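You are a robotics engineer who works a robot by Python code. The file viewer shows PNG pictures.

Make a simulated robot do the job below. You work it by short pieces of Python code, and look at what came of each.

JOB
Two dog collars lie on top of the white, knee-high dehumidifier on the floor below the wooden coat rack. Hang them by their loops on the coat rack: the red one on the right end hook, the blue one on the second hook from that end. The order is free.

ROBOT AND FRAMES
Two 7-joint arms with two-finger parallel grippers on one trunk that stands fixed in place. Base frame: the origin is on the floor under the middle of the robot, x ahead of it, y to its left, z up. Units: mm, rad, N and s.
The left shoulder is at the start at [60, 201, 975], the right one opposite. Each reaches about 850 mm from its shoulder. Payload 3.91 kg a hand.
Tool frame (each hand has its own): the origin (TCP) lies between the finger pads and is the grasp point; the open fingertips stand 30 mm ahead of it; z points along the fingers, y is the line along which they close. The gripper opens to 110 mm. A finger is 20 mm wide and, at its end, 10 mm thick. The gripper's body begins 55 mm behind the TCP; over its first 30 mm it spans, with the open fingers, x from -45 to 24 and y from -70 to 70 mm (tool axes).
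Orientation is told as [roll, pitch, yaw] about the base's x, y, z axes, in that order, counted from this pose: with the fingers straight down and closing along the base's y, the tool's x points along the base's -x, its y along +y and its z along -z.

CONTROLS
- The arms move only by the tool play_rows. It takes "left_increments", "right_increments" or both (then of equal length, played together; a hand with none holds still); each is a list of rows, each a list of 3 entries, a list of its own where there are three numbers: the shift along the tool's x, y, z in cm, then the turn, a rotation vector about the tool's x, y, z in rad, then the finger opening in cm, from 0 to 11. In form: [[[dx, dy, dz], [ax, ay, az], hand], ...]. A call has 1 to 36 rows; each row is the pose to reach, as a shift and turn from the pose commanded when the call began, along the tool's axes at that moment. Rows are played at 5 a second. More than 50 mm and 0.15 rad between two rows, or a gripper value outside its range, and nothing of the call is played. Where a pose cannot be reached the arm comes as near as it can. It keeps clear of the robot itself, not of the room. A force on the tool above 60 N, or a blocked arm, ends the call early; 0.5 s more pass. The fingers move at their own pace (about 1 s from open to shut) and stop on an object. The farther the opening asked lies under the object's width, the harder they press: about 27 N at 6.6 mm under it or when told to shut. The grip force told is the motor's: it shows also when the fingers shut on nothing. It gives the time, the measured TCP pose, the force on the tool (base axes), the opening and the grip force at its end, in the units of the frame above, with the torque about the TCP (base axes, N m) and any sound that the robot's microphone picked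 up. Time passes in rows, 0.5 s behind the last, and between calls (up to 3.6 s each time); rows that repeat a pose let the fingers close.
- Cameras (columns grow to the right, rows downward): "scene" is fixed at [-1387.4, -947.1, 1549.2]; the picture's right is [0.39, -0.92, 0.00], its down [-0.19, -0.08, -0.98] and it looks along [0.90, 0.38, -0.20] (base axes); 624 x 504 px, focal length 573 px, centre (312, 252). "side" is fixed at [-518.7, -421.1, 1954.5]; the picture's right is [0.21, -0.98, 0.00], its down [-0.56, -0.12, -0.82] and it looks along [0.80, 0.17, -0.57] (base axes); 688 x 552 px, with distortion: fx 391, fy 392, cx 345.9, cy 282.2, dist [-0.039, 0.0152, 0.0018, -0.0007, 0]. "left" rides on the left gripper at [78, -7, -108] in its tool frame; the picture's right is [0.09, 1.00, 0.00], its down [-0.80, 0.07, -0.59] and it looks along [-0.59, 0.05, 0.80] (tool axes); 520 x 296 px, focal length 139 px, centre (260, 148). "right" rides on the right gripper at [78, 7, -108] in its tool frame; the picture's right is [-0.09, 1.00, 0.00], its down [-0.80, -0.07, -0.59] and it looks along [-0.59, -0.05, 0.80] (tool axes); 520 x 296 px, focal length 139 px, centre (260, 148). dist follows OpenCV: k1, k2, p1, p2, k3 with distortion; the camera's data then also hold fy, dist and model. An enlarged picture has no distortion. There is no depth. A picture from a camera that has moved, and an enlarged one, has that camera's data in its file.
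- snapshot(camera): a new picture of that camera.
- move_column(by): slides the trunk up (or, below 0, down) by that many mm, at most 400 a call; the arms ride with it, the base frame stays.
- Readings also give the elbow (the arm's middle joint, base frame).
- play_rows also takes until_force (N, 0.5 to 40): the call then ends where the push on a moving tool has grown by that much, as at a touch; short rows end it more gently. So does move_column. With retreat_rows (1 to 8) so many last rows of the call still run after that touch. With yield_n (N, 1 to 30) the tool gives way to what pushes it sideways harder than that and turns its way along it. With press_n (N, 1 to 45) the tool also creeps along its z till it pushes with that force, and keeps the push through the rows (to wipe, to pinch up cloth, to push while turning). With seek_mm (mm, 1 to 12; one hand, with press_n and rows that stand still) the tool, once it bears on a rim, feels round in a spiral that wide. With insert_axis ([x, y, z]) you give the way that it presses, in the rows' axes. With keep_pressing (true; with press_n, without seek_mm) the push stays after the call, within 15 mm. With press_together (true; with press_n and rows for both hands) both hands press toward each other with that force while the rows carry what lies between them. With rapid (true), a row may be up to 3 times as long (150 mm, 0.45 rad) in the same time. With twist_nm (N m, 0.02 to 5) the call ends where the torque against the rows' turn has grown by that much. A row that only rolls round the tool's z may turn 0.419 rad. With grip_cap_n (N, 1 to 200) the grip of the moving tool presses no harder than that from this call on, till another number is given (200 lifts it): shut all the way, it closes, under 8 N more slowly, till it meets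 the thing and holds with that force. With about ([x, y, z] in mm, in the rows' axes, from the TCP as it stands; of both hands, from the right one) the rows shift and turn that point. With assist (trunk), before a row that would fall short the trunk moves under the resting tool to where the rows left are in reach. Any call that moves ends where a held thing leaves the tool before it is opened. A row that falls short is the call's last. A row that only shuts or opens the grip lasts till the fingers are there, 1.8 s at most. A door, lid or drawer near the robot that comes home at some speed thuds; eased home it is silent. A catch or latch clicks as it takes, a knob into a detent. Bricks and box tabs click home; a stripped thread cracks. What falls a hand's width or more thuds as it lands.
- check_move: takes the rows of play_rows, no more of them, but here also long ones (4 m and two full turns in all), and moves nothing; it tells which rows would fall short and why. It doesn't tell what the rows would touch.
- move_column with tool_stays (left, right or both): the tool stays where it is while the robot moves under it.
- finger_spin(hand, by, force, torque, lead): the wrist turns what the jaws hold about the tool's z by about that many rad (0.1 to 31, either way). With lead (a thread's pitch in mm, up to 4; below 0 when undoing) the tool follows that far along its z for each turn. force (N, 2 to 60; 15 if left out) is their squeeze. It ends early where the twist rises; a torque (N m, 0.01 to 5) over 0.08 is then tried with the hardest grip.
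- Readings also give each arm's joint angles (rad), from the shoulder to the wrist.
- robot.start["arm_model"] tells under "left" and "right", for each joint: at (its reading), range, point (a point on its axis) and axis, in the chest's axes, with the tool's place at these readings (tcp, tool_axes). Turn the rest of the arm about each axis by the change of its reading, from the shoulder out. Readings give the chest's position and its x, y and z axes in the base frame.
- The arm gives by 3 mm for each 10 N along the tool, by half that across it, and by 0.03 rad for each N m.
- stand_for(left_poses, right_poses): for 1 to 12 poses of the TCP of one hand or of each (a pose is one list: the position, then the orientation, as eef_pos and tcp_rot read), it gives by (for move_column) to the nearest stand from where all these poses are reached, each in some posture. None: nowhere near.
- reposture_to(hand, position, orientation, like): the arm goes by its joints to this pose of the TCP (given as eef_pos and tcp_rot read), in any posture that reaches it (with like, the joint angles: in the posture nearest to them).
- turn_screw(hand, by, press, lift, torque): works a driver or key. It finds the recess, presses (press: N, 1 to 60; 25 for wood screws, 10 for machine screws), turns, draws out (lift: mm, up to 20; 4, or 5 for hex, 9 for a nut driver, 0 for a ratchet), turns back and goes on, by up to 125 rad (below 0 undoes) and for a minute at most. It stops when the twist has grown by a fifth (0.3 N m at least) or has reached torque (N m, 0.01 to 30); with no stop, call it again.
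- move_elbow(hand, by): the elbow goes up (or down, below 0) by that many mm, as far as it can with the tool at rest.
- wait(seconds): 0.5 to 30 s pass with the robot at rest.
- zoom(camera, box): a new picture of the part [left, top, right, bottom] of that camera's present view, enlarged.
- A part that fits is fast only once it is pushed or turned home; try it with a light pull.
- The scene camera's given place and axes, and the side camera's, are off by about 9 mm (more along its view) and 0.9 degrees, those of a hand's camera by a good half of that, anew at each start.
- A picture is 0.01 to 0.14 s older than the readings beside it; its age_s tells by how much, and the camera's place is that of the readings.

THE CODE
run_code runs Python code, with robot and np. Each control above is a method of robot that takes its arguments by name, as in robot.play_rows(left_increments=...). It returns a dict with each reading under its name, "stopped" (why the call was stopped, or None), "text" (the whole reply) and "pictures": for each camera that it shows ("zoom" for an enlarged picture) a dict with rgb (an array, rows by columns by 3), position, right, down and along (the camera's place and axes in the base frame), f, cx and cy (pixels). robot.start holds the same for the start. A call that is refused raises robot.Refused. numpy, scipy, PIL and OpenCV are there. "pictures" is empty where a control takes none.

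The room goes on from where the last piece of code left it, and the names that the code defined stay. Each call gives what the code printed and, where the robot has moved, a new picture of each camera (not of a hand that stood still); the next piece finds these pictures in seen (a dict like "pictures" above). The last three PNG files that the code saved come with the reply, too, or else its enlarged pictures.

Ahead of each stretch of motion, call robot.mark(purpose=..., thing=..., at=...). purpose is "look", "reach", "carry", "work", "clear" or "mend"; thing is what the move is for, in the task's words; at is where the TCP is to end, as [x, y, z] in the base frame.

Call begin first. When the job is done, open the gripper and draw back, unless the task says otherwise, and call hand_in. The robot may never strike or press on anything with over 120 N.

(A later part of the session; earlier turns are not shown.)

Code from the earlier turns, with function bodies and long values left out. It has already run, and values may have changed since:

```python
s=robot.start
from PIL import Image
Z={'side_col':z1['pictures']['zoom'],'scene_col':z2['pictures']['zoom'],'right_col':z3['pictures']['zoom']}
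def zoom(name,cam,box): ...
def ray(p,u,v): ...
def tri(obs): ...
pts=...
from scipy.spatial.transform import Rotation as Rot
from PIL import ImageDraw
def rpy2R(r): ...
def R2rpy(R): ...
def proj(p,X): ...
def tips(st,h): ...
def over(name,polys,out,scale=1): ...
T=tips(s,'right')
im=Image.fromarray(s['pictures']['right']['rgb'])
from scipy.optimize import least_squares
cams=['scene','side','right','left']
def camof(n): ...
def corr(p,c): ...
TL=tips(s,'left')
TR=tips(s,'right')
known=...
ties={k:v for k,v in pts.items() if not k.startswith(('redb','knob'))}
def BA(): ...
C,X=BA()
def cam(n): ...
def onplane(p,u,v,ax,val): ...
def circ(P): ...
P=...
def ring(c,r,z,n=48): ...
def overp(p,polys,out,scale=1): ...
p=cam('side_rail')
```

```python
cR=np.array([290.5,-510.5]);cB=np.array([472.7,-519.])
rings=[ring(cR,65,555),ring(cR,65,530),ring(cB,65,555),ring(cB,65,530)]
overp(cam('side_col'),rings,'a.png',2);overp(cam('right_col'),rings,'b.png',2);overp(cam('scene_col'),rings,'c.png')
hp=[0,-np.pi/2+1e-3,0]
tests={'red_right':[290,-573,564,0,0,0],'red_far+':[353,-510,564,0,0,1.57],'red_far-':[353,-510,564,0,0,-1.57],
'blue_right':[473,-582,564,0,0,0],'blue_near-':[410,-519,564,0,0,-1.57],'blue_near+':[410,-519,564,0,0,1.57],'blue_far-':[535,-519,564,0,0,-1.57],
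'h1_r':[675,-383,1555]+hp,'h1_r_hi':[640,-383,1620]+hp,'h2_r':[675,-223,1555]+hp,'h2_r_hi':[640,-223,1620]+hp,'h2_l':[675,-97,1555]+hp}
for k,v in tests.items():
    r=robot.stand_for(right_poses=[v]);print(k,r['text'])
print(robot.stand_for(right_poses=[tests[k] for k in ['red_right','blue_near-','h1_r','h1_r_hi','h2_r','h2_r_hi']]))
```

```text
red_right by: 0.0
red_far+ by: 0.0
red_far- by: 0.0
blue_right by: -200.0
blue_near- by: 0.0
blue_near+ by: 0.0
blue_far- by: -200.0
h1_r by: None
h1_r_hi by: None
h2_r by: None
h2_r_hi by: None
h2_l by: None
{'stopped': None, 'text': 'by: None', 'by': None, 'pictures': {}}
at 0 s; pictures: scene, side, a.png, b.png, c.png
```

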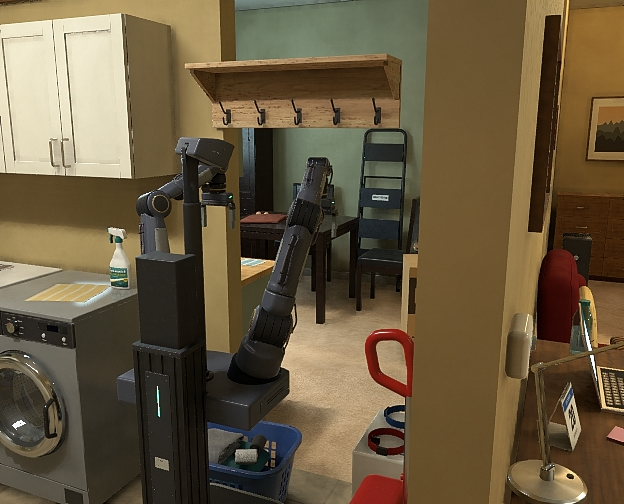

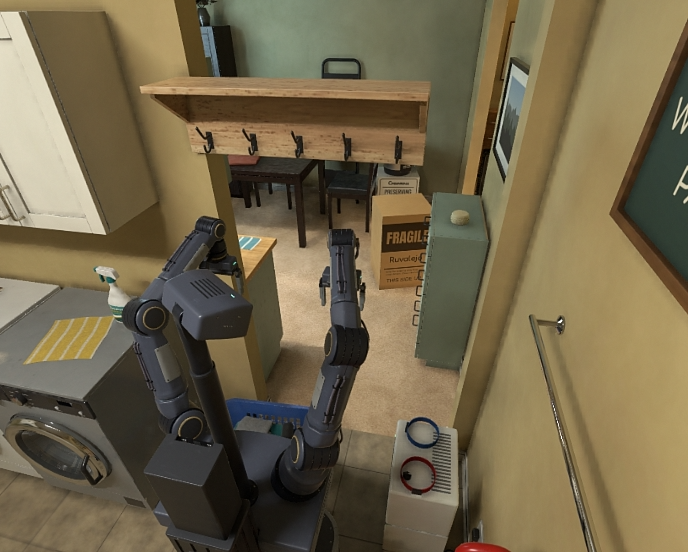

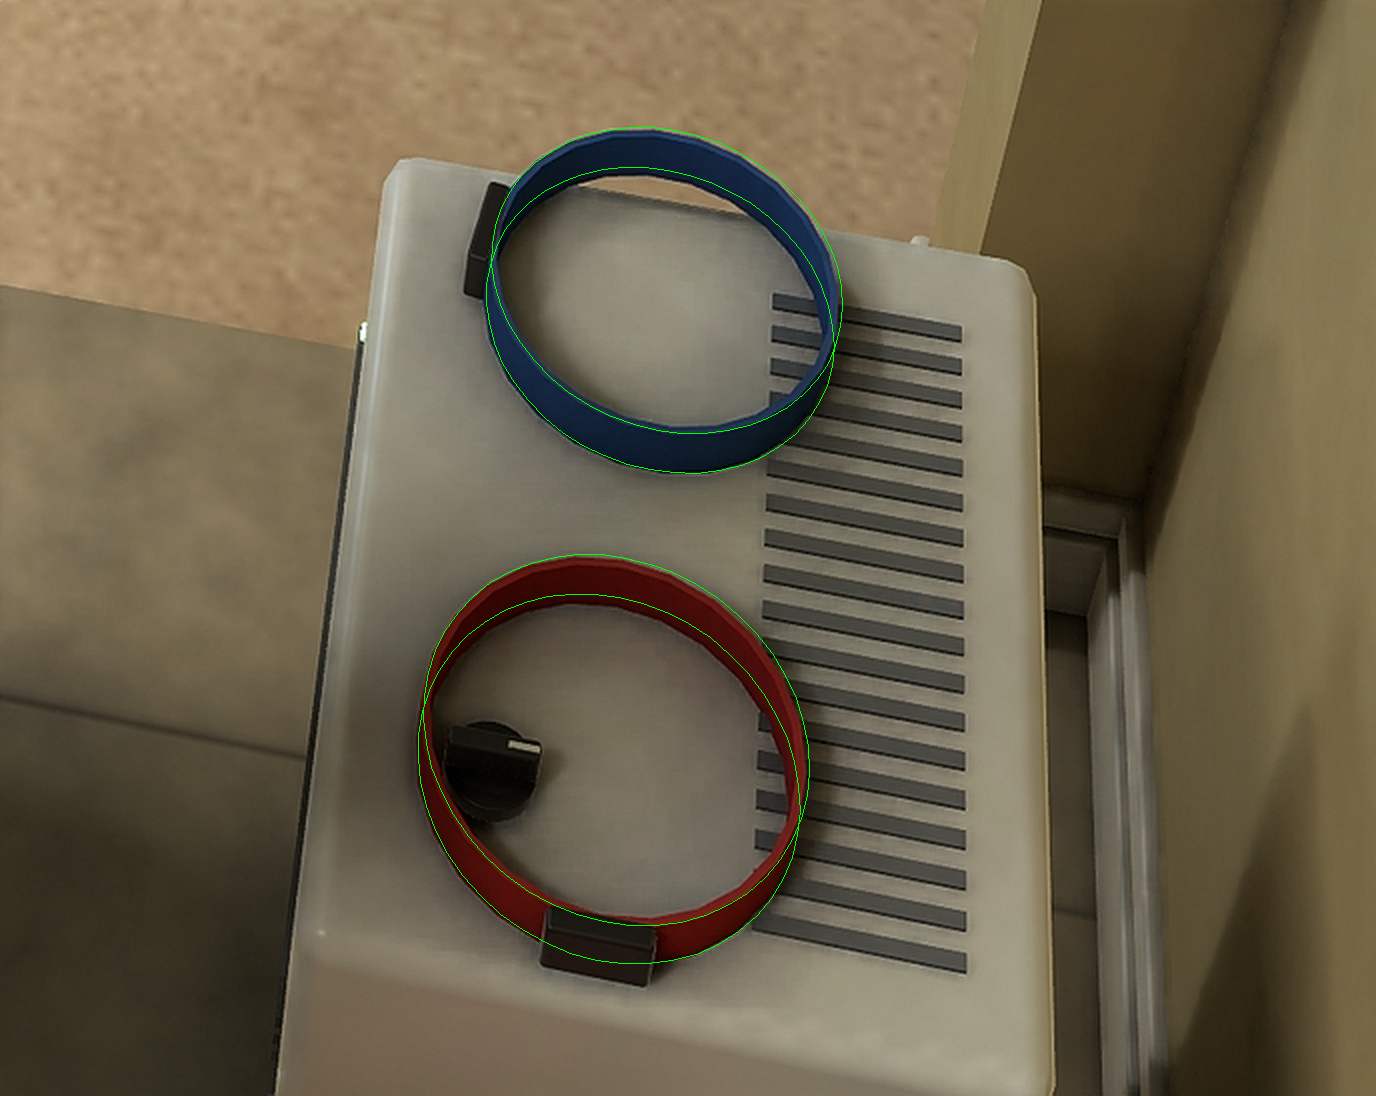

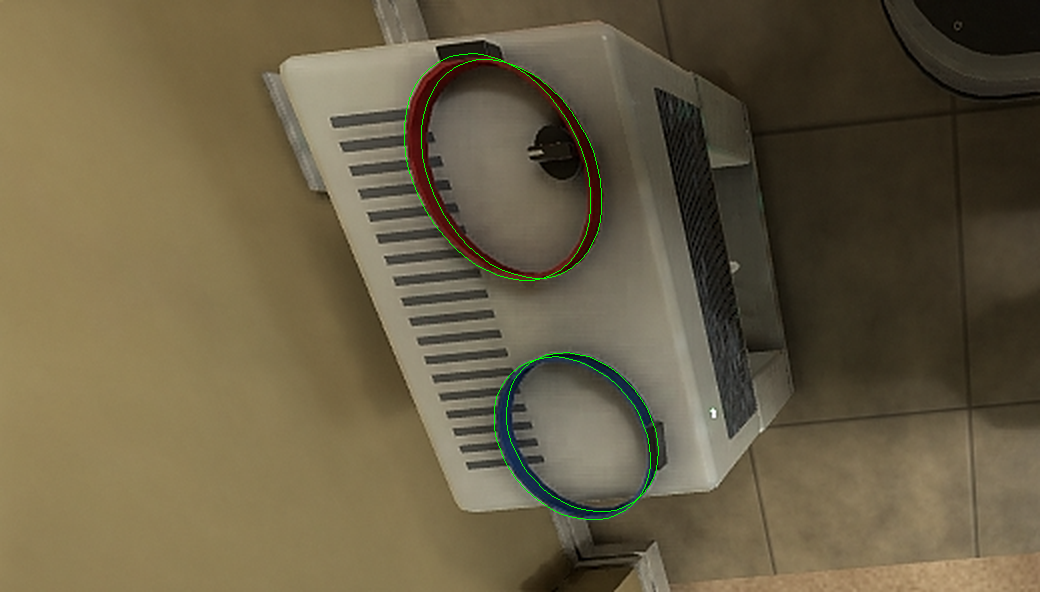

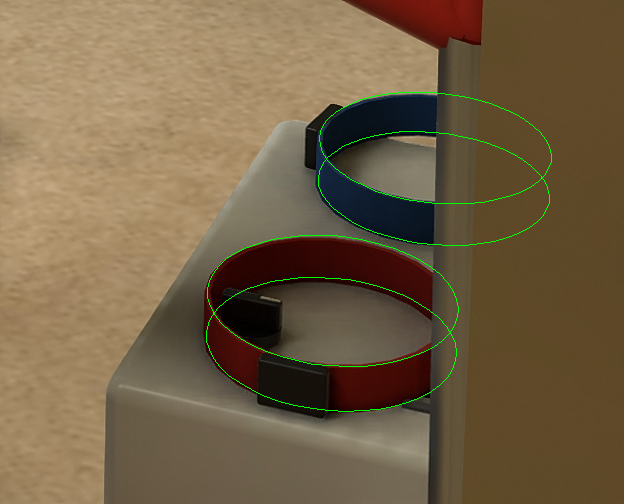

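```python
M=s['arm_model']['right'];q0=np.array(M['at']);lim=np.array(M['range']);PT=np.array(M['point']);AX=np.array(M['axis']);AX/=np.linalg.norm(AX,axis=1)[:,None]
def rv(a,t):
    K=np.array([[0,-a[2],a[1]],[a[2],0,-a[0]],[-a[1],a[0],0]]);return np.eye(3)+np.sin(t)*K+(1-np.cos(t))*K@K
def fk(q,cz=973.8):
    R=np.eye(3);t=np.zeros(3);P=[];A=[]
    for i in range(7):
        P.append(R@PT[i]+t);A.append(R@AX[i])
        Ri=rv(AX[i],q[i]-q0[i]);t=t+R@(PT[i]-Ri@PT[i]);R=R@Ri
    off=np.array([1.8,0,cz])
    return R@np.array(M['tcp'])+t+off,R@np.array(M['tool_axes']).T,np.array(P)+off,np.array(A)
def ik(pos,R,qs,cz,w=0.3,qref=None):
    qref=qs if qref is None else qref
    def res(q):
        t,Rr,_,_=fk(q,cz);return np.r_[t-pos,300*Rot.from_matrix(Rr@R.T).as_rotvec(),w*(q-qref)]
    o=least_squares(res,np.clip(qs,lim[:,0]+.021,lim[:,1]-.021),bounds=(lim[:,0]+.02,lim[:,1]-.02),max_nfev=60)
    return o.x,np.linalg.norm(o.fun[:6])
for k,v in tests.items():
    for cz in (973.8,1144):
        q,e=ik(np.array(v[:3],float),rpy2R(v[3:]),q0,cz);t,Rr,P,_=fk(q,cz)
        print(k,cz,q.round(2),round(e,1),'elbow',P[3].round(),'d',np.linalg.norm(P[5]-P[1]).round())
for q4 in (0.035,0.2,0.4,0.6,0.8):
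    q=q0.copy();q[3]=q4;P=fk(q)[2];print(q4,np.linalg.norm(P[5]-P[1]))
for v in ([600,-223,1450]+hp,[600,-223,1500]+hp,[600,-223,1550]+hp,[600,-223,1400]+hp): print(v,robot.stand_for(right_poses=[v])['text'])
```

```text
red_right 973.8 [ 1.1   1.01  0.05  1.47 -0.54  0.4  -0.61] 0.0 elbow [ 189. -503. 1056.] d 483.0
red_right 1144 [ 1.16  1.51  0.07  0.96 -0.57  0.4  -0.67] 0.0 elbow [ 196. -499. 1057.] d 576.0
red_far+ 973.8 [ 1.04  1.05  0.22  1.52 -0.97  0.48 -1.67] 0.0 elbow [ 210. -496. 1046.] d 472.0
red_far+ 1144 [ 1.06  1.54  0.19  1.02 -0.97  0.43 -1.79] 0.0 elbow [ 225. -482. 1052.] d 567.0
red_far- 973.8 [ 0.66  1.07 -0.34  1.52  0.18  0.33  0.62] 0.0 elbow [ 294. -428. 1064.] d 472.0
red_far- 1144 [ 0.82  1.55 -0.28  1.02  0.11  0.32  0.68] 0.0 elbow [ 292. -435. 1066.] d 567.0
blue_right 973.8 [ 0.8   1.29 -0.01  0.81 -0.33  0.82 -0.61] 0.0 elbow [ 286. -453.  983.] d 598.0
blue_right 1144 [ 0.88  1.89  0.3   0.05 -0.58  0.92 -0.73] 22.3 elbow [ 266. -397.  961.] d 650.0
blue_near- 973.8 [ 0.59  1.15 -0.37  1.31  0.16  0.48  0.72] 0.0 elbow [ 315. -411. 1046.] d 515.0
blue_near- 1144 [ 0.78  1.64 -0.29  0.76  0.05  0.5   0.81] 0.0 elbow [ 301. -415. 1042.] d 603.0
blue_near+ 973.8 [ 0.96  1.13  0.25  1.31 -0.85  0.6  -1.76] 0.0 elbow [ 236. -486. 1026.] d 515.0
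blue_near+ 1144 [ 0.97  1.63  0.21  0.76 -0.77  0.58 -1.95] 0.0 elbow [ 252. -455. 1031.] d 603.0
blue_far- 973.8 [ 0.56  1.37 -0.3   0.73  0.    0.84  0.98] 0.0 elbow [ 341. -389.  976.] d 607.0
blue_far- 1144 [ 0.75  1.92  0.34  0.05 -0.67  0.91  1.  ] 29.3 elbow [ 294. -364.  962.] d 650.0
h1_r 973.8 [-0.03  0.6   0.88  0.05 -0.95  0.83 -0.27] 74.0 elbow [ 250. -292. 1239.] d 650.0
h1_r 1144 [ 0.17  0.4   0.19  0.72 -0.02  0.46 -0.41] 0.0 elbow [ 190. -329. 1429.] d 608.0
h1_r_hi 973.8 [-0.08  0.52  0.97  0.05 -1.1   0.86 -0.24] 103.7 elbow [ 229. -288. 1254.] d 650.0
h1_r_hi 1144 [ 0.05  0.41  0.09  0.47 -0.05  0.69 -0.35] 0.0 elbow [ 195. -314. 1433.] d 632.0
h2_r 973.8 [-0.38  0.67  0.49  0.05 -1.    0.84 -0.01] 54.2 elbow [ 255. -219. 1250.] d 650.0
h2_r 1144 [-0.43  0.39 -0.25  0.93 -0.62  0.34  0.34] 0.0 elbow [ 176. -258. 1457.] d 581.0
h2_r_hi 973.8 [-0.45  0.6   0.62  0.05 -1.18  0.88  0.  ] 85.0 elbow [ 233. -219. 1264.] d 650.0
h2_r_hi 1144 [-0.45  0.37 -0.16  0.74 -0.59  0.56  0.22] 0.0 elbow [ 171. -260. 1458.] d 606.0
h2_l 973.8 [-0.6   0.77  0.35  0.05 -1.14  0.84  0.21] 60.6 elbow [ 254. -160. 1248.] d 650.0
h2_l 1144 [-0.7   0.53 -0.35  0.87 -1.    0.47  0.79] 0.0 elbow [ 192. -197. 1456.] d 590.0
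0.035 649.8820946829287
0.2 646.7360029387595
0.4 637.0384618930855
0.6 620.9869701155521
0.8 598.7428007262873
[600, -223, 1450, 0, -1.5697963267948967, 0] by: 100.0
[600, -223, 1500, 0, -1.5697963267948967, 0] by: 100.0
[600, -223, 1550, 0, -1.5697963267948967, 0] by: 100.0
[600, -223, 1400, 0, -1.5697963267948967, 0] by: 100.0
at 0 s; pictures: scene, side
```

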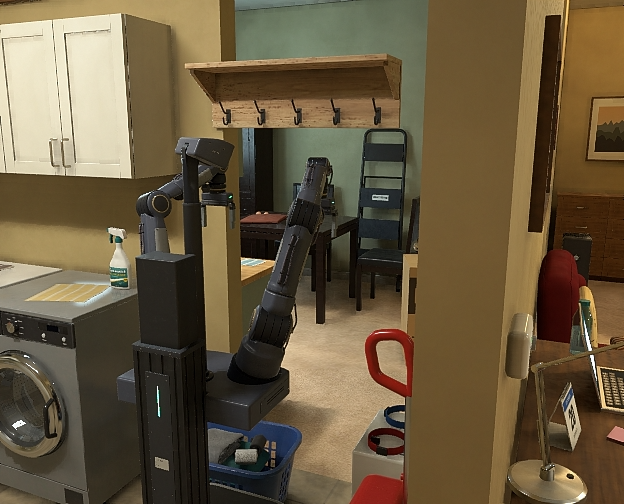

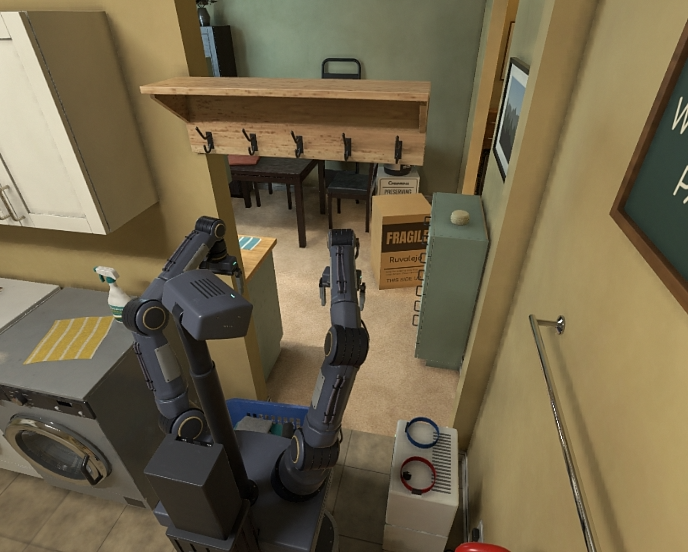

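```python
from scipy.spatial.transform import Slerp
from math import comb
last=s
def pose(r=None):
    r=r or last;return np.array(r['right_eef_pos'],float),rpy2R(r['right_tcp_rot'])
def bez(P,u):
    n=len(P)-1;return sum(comb(n,i)*np.outer(u**i*(1-u)**(n-i),P[i]) for i in range(n+1))
def plan(P,Ra,Rb,ga,gb,rot=(0,1),grip=(0,1),vmax=42,wmax=0.12,nmin=3):
    P=np.array(P,float);u=np.linspace(0,1,800);X=bez(P,u)
    L=np.r_[0,np.cumsum(np.linalg.norm(np.diff(X,axis=0),axis=1))];f=L/max(L[-1],1e-6)
    sm=lambda a,b:(lambda t:t*t*(3-2*t))(np.clip((f-a)/(b-a),0,1))
    fr=sm(*rot);fg=sm(*grip);w=Rot.from_matrix(Ra.T@Rb).as_rotvec()
    cost=np.r_[0,np.cumsum(np.maximum(np.diff(L)/vmax,np.diff(fr)*np.linalg.norm(w)/wmax))]
    for n in range(nmin,200):
        v=np.minimum(1,np.minimum((np.arange(n)+.7)/3.5,(n-np.arange(n)-.3)/3.5))
        if v.sum()>=cost[-1]: break
    c=np.cumsum(v)/v.sum()*cost[-1]
    return [(np.array([np.interp(ci,cost,X[:,k]) for k in range(3)]),Ra@Rot.from_rotvec(w*np.interp(ci,cost,fr)).as_matrix(),ga+(gb-ga)*np.interp(ci,cost,fg)) for ci in c]
def rows(path,base=None):
    t,R=base or pose()
    return [[(R.T@(p-t)/10).tolist(),Rot.from_matrix(R.T@Q).as_rotvec().tolist(),float(g)] for p,Q,g in path]
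def sim(path,q=None,cz=None,every=3):
    q=np.array(last['right_joint angles']) if q is None else q;cz=cz or last['chest position'][2]
    for i,(p,Q,g) in enumerate(path):
        q,e=ik(p,Q,q,cz);P=fk(q,cz)[2]
        if i%every==0 or i==len(path)-1: print(i,p.round(),q.round(2),round(e,1),'elb',P[3].round(),'d',np.linalg.norm(P[5]-P[1]).round())
    return q
psi=np.radians(-99);RgB=rpy2R([0,0,psi]);gB=np.r_[cB,565]-63.2*RgB[:,1];print(gB)
t,R=pose();pre=gB+[0,0,65]
path=plan([t,[440,-430,1130],pre+[10,0,260],pre],R,RgB,11,4,rot=(0,0.9),grip=(0.2,0.9))
print(len(path));sim(path)
print(robot.check_move(right_increments=rows(path))['text'])
```

```text
[ 410.278 -509.113  565.   ]
23
0 [ 421. -209. 1212.] [-0.46  0.28 -0.12  0.99 -0.32  1.98  0.23] 0.0 elb [ 143. -274. 1294.] d 572.0
3 [ 427. -290. 1170.] [-0.3   0.21 -0.21  1.12 -0.32  1.84  0.13] 0.0 elb [ 127. -295. 1292.] d 551.0
6 [ 429. -373. 1096.] [-0.13  0.2  -0.33  1.28 -0.28  1.61  0.23] 0.0 elb [ 125. -307. 1289.] d 522.0
9 [ 428. -423. 1022.] [-0.02  0.25 -0.43  1.39 -0.23  1.4   0.42] 0.0 elb [ 142. -312. 1283.] d 499.0
12 [ 425. -459.  944.] [ 0.08  0.35 -0.51  1.48 -0.14  1.18  0.63] 0.0 elb [ 174. -319. 1270.] d 480.0
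15 [ 420. -487.  849.] [ 0.2   0.51 -0.56  1.54 -0.01  0.93  0.82] 0.0 elb [ 223. -333. 1240.] d 467.0
18 [ 415. -505.  729.] [ 0.36  0.76 -0.52  1.53  0.14  0.68  0.91] 0.0 elb [ 278. -362. 1176.] d 468.0
21 [ 411. -509.  638.] [ 0.48  0.96 -0.45  1.46  0.19  0.54  0.87] 0.0 elb [ 306. -388. 1111.] d 484.0
22 [ 410. -509.  630.] [ 0.49  0.98 -0.44  1.45  0.19  0.53  0.87] 0.0 elb [ 308. -390. 1105.] d 486.0
every row is in reach
at 0 s; pictures: scene, side
```

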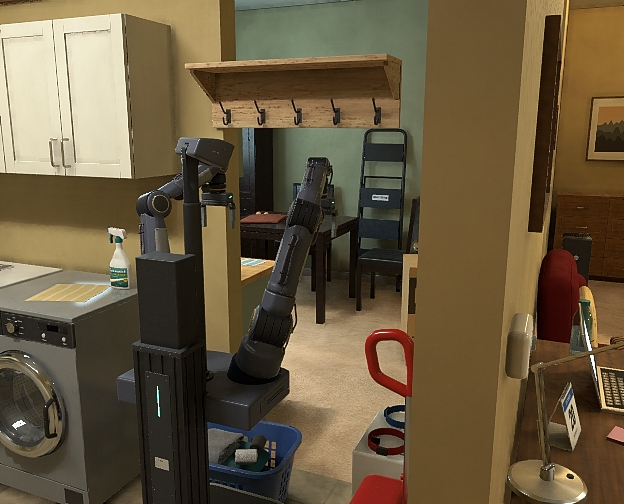

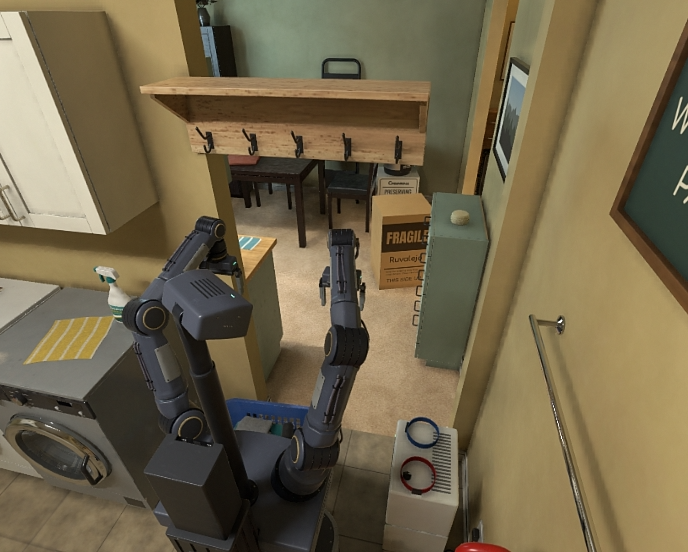

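```python
def show(r):
    print('\n'.join(l for l in r['text'].split('\n') if not l.startswith('left_')));print('stopped:',r['stopped'])
def play(path,base=None,**kw):
    global last
    last=robot.play_rows(right_increments=rows(path,base),**kw);show(last);return last
robot.mark(purpose='reach',thing='blue dog collar',at=gB.tolist())
play(path)
```

```text
time: 5.6
right_eef_pos: [410.7, -508.0, 629.2]
right_tcp_rot: [0.001, 0.0, -1.725]
right_contact_force: [-0.3, 0.7, 0.0]
right_ft_torque: [0.05, -0.01, -0.01]
right_grip_width: 40.2
right_grasp_force: 0.1
right_joint angles: [0.489, 0.979, -0.44, 1.461, 0.197, 0.518, 0.862]
right_elbow: [304.0, -392.4, 1107.1]
right joints allow a turn about the tool's z of: [2.793, -4.712]
trunk travel left (down, up): [-419.0, 171.0]
chest position: [1.4, -1.6, 974.8]
chest axes: [[1.0, 0.0, -0.0018], [0.0, 1.0, 0.0007], [0.0018, -0.0007, 1.0]]
stopped: None
at 6 s; pictures: scene, right, side
```

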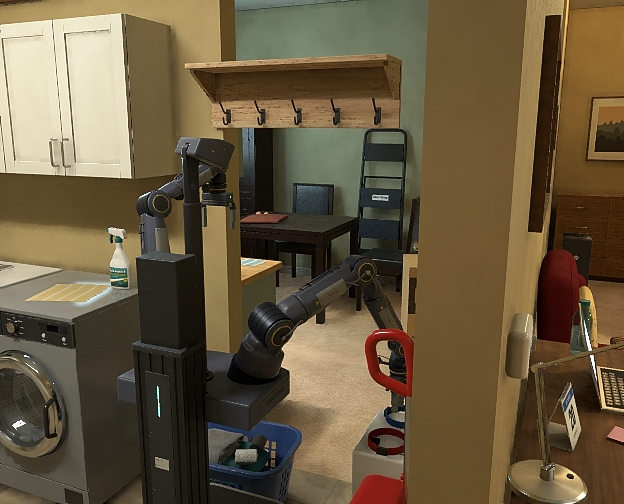

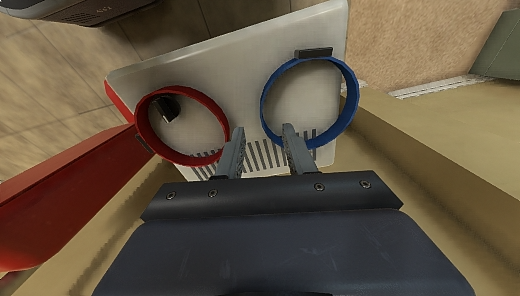

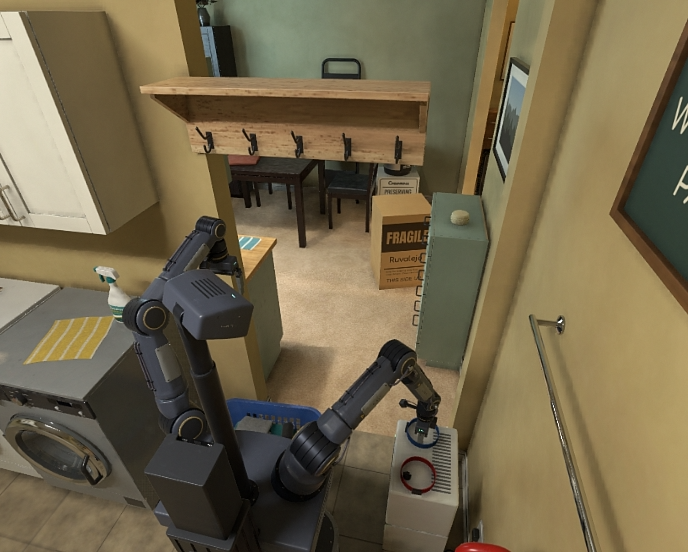

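```python
zoom('right_pre','right',[120,35,380,183]);zoom('side_pre','side',[390,405,460,465])
T=tips(last,'right')
overp(cam('right_pre'),rings+T,'a.png',3);overp(cam('side_pre'),rings+T,'b.png',1)
```

```text
at 6 s; pictures: side_pre.png, a.png, b.png
```

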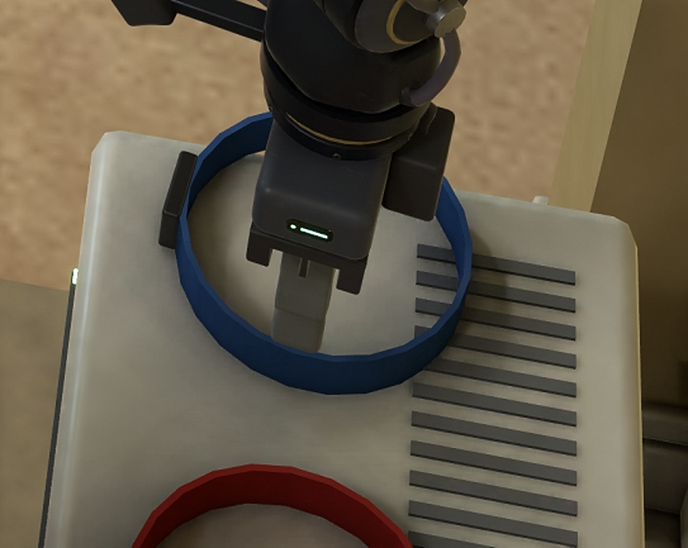

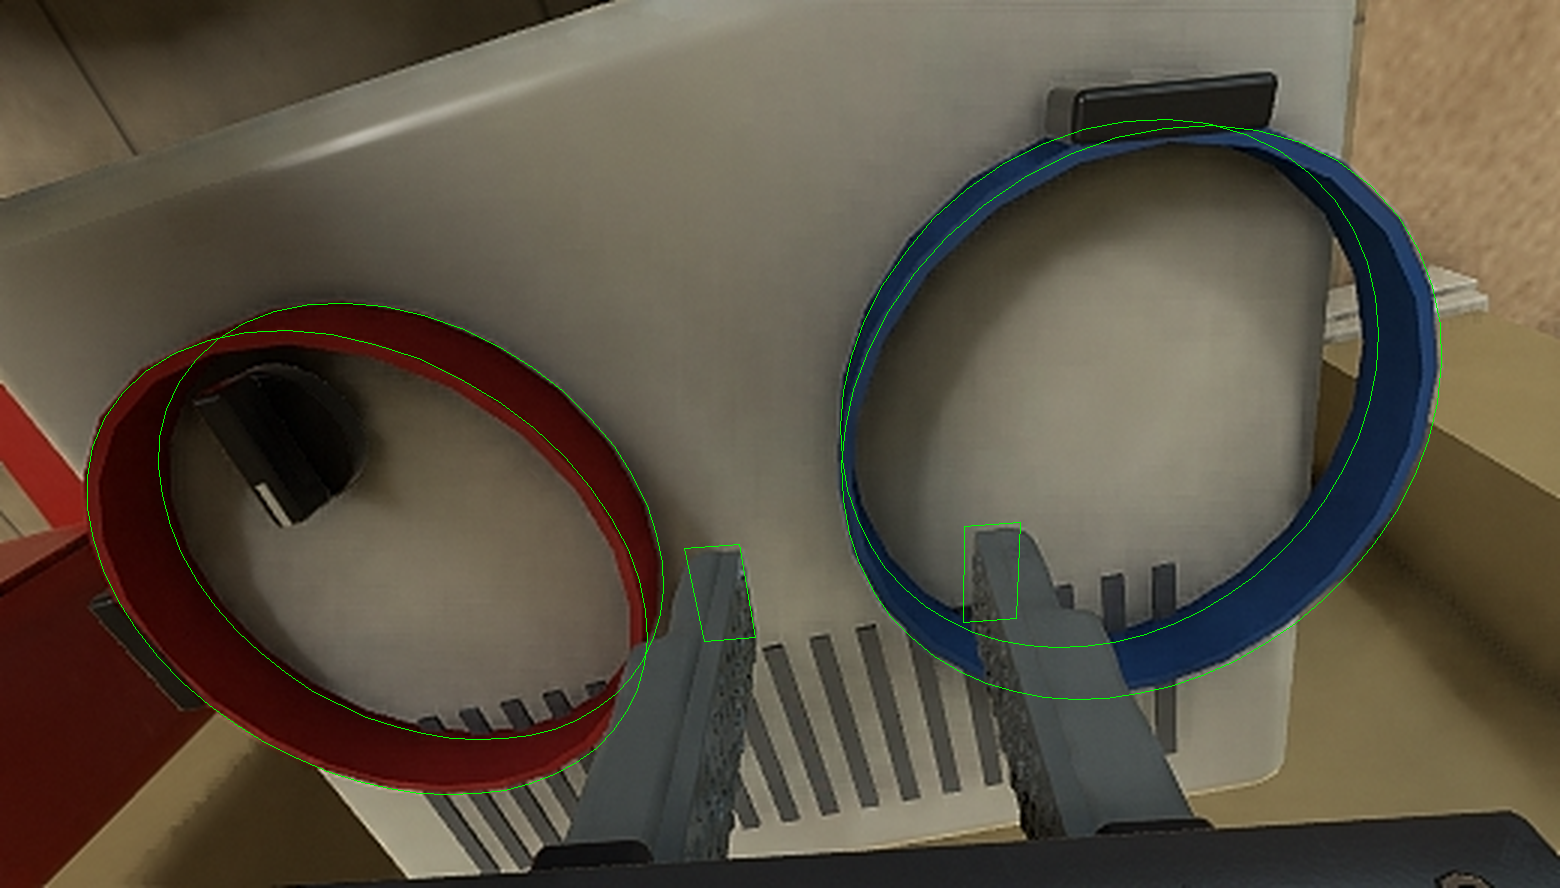

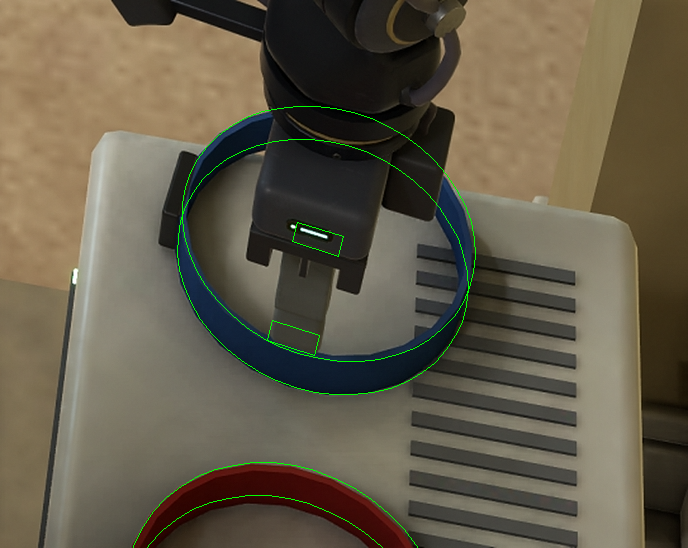

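```python
gB=np.array([409.8,-509.0,566.5])
t,R=pose()
path=plan([t,gB],R,RgB,4,2.6,vmax=20)
path+=[(gB,RgB,0)]
print(len(path))
play(path)
zoom('right_g','right',[170,20,430,168]);zoom('side_g','side',[390,405,460,465]);zoom('scene_g','scene',[365,385,425,445])
im=Image.fromarray(Z['right_g']['rgb']);im.resize((im.width*2,im.height*2),Image.LANCZOS).save('right_g.png')
```

```text
8
time: 7.8
right_eef_pos: [410.1, -507.4, 567.8]
right_tcp_rot: [0.001, 0.006, -1.728]
right_contact_force: [-0.6, 0.1, 0.3]
right_ft_torque: [0.11, -0.02, 0.04]
right_grip_width: 3.1
right_grasp_force: 26.8
right_joint angles: [0.559, 1.131, -0.396, 1.36, 0.223, 0.459, 0.845]
right_elbow: [320.2, -403.5, 1056.0]
right joints allow a turn about the tool's z of: [2.618, -4.712]
trunk travel left (down, up): [-419.0, 171.0]
chest position: [1.3, -1.6, 974.8]
chest axes: [[1.0, 0.0, -0.0018], [0.0, 1.0, 0.0007], [0.0018, -0.0007, 1.0]]
stopped: None
at 8 s; pictures: scene, right, side, side_g.png, scene_g.png, right_g.png
```

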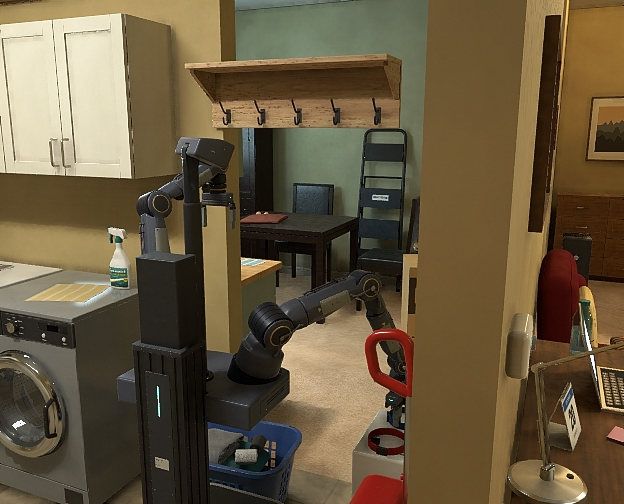

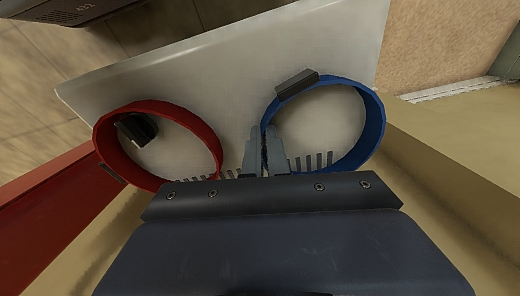

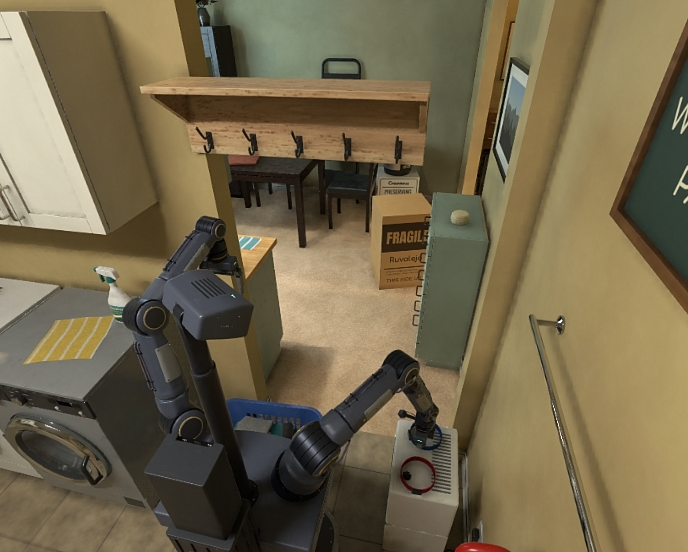

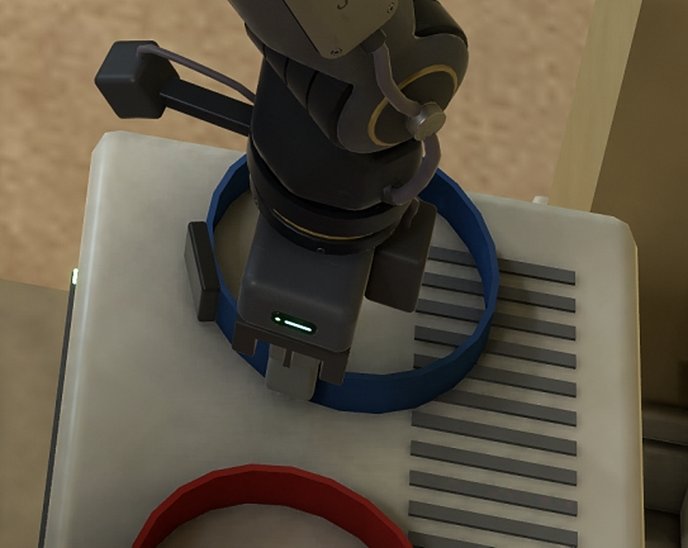

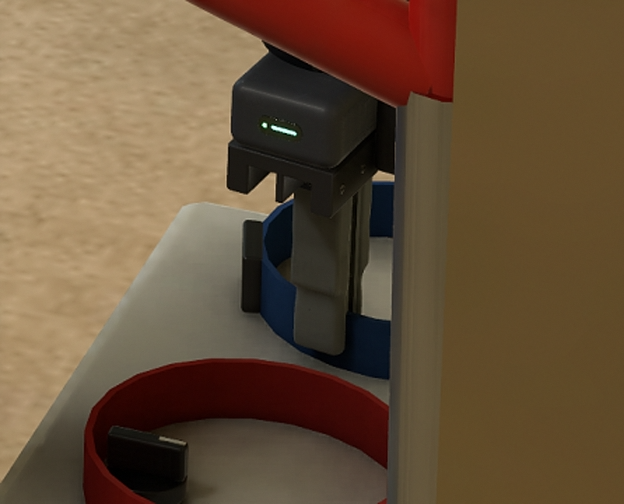

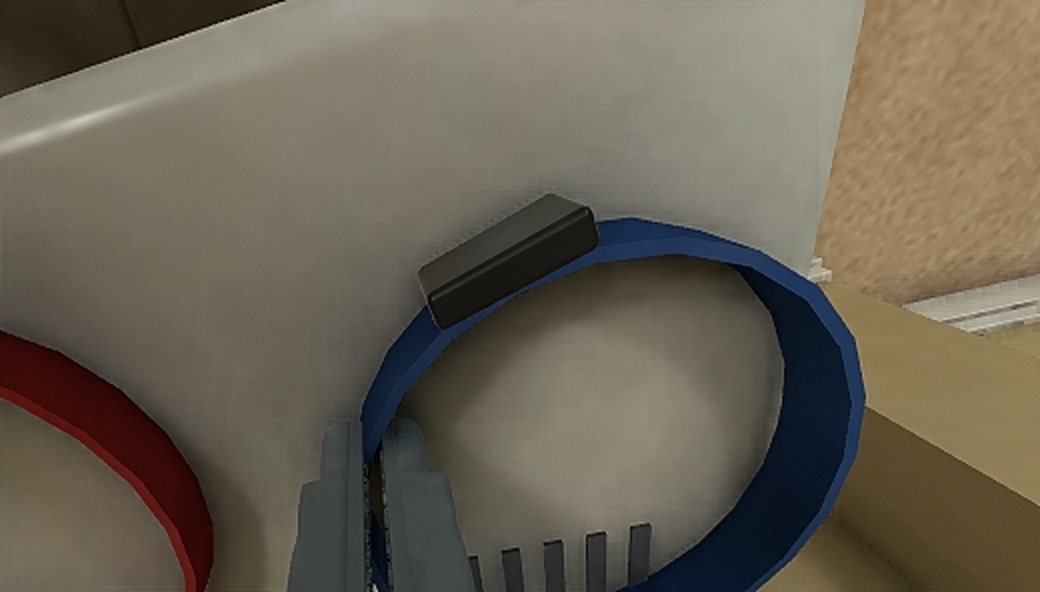

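```python
zoom('right_g2','right',[230,60,400,185]);zoom('side_g2','side',[390,405,460,465]);zoom('right_g3','right',[235,110,300,185])
for n in ['right_g2','right_g3']:
    im=Image.fromarray(Z[n]['rgb']);im.resize((im.width*2,im.height*2),Image.LANCZOS).save(n+'.png')
r=robot.snapshot(camera='right');print(r['text'])
```

```text
taken
at 8 s; pictures: side_g2.png, right_g2.png, right_g3.png
```

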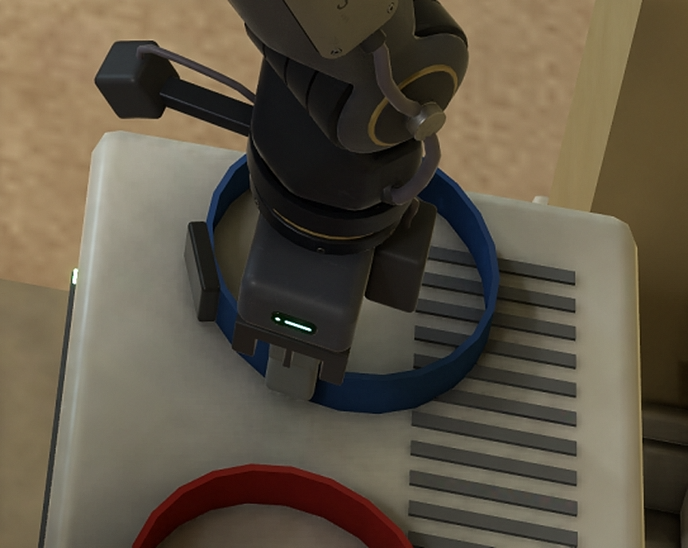

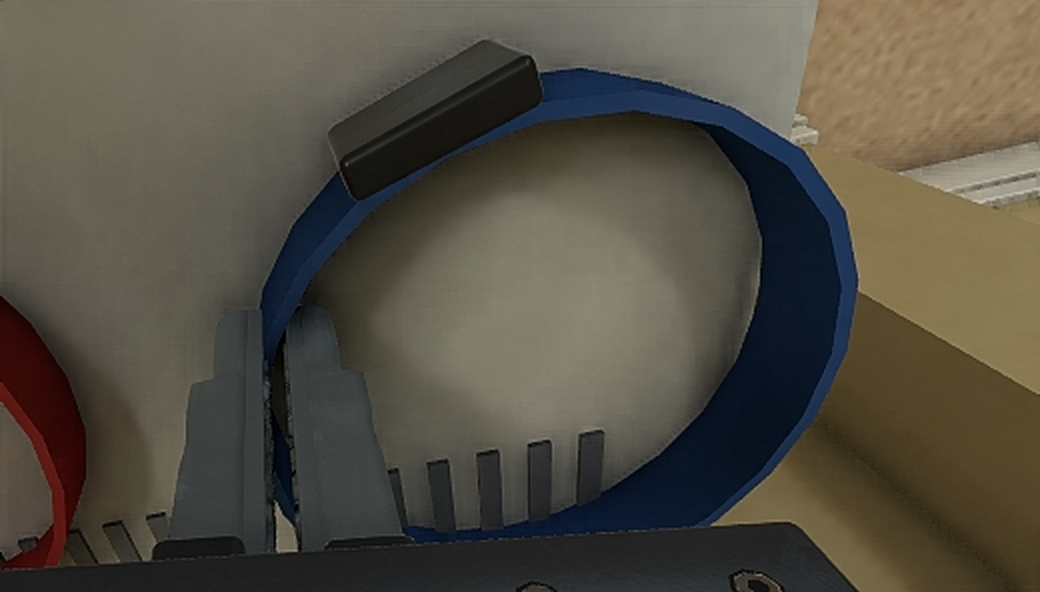

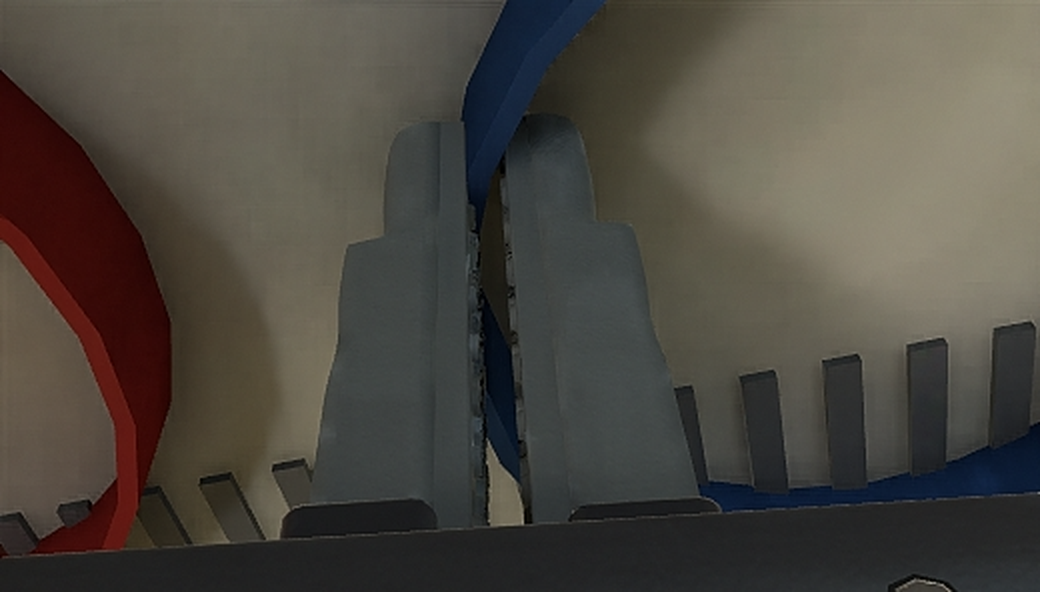

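```python
p=cam('right_g2');t,R=pose()
outer=[(635,83),(733,107),(803,149),(845,210),(858,281),(847,352),(815,419),(771,477),(717,521)]
inner=[(636,110),(716,126),(783,167),(823,223),(838,285),(545,122),(457,153),(370,210),(318,272)]
inb=[(748,185),(762,240),(756,302),(737,360),(706,415),(665,458),(613,495),(560,517),(500,529)]
for nm,L,z in (('outer',outer,555),('inner',inner,555),('inb',inb,530)):
    P=np.array([onplane(p,u/2,v/2,2,z) for u,v in L]);c,r_,e=circ(P);print(nm,c,r_,e,'tool',R.T@(np.r_[c,z]-t))
    print(((P-t)@R)[:,:2].round(1).tolist())
p=cam('side_g2');P=np.array([onplane(p,u,v,2,555) for u,v in [(245,155),(222,180),(208,212),(440,170),(462,188),(481,213),(493,245),(499,280),(495,312),(480,340),(455,360),(425,373),(392,379),(355,379)]]);print(circ(P))
```

```text
outer [ 461.952 -529.898] 66.22642960600687 [ 0.2 -0.3  0.1  0.1 -0.1 -0.1 -0.1  0.4 -0.3] tool [-14.18   54.722  12.77 ]
[[51.6, 63.5], [46.5, 80.7], [38.5, 95.0], [26.8, 106.9], [12.0, 115.4], [-4.3, 120.2], [-21.7, 120.4], [-38.5, 116.8], [-52.4, 108.5]]
inner [ 465.377 -527.046] 58.41567241220863 [ 0.3  0.  -0.2 -0.2  0.2 -0.2 -0.   0.3 -0.2] tool [-10.827  57.658  12.793]
[[47.4, 64.6], [43.7, 78.8], [35.7, 92.7], [24.6, 103.9], [11.5, 111.9], [46.9, 49.7], [43.1, 35.3], [34.5, 20.4], [23.4, 10.6]]
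inb [ 464.031 -532.197] 61.854813931474204 [ 1.   0.1 -1.1 -1.1  0.   0.6  1.1  0.4 -1. ] tool [-16.275  57.11   37.76 ]
[[24.0, 105.4], [11.0, 112.8], [-4.8, 116.8], [-21.1, 117.6], [-38.1, 115.0], [-52.4, 108.0], [-65.5, 96.4], [-73.1, 82.4], [-76.6, 64.9]]
(array([ 464.09 , -530.013]), np.float64(64.02890727613266), array([ 0.1,  0.3,  0.8, -1.4, -0.3,  0.2, -0.5,  0.3,  1.3,  1.5,  0.4, -0.6, -1.2, -0.9]))
at 8 s; pictures: none, as the robot has not moved
```

```python
robot.mark(purpose='carry',thing='blue dog collar',at=[668,-217,1541])
last=robot.move_column(by=165);show(last)
zoom('right_l','right',[230,60,400,185]);zoom('side_l','side',[385,370,475,450])
for n in ['right_l']:
    im=Image.fromarray(Z[n]['rgb']);im.resize((im.width*2,im.height*2),Image.LANCZOS).save(n+'.png')
```

```text
time: 10.3
right_eef_pos: [410.6, -507.7, 731.6]
right_tcp_rot: [-0.001, 0.006, -1.728]
right_contact_force: [0.4, -1.3, -1.7]
right_ft_torque: [0.0, 0.03, 0.01]
right_grip_width: 1.4
right_grasp_force: 27.2
right_joint angles: [0.557, 1.138, -0.403, 1.358, 0.236, 0.457, 0.836]
right_elbow: [320.6, -402.7, 1220.2]
trunk travel left (down, up): [-584.0, 6.0]
chest position: [2.5, -1.0, 1139.3]
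chest axes: [[1.0, 0.0, -0.002], [0.0, 1.0, 0.0008], [0.002, -0.0008, 1.0]]
stopped: None
at 10 s; pictures: scene, right, left, side, side_l.png, right_l.png
```

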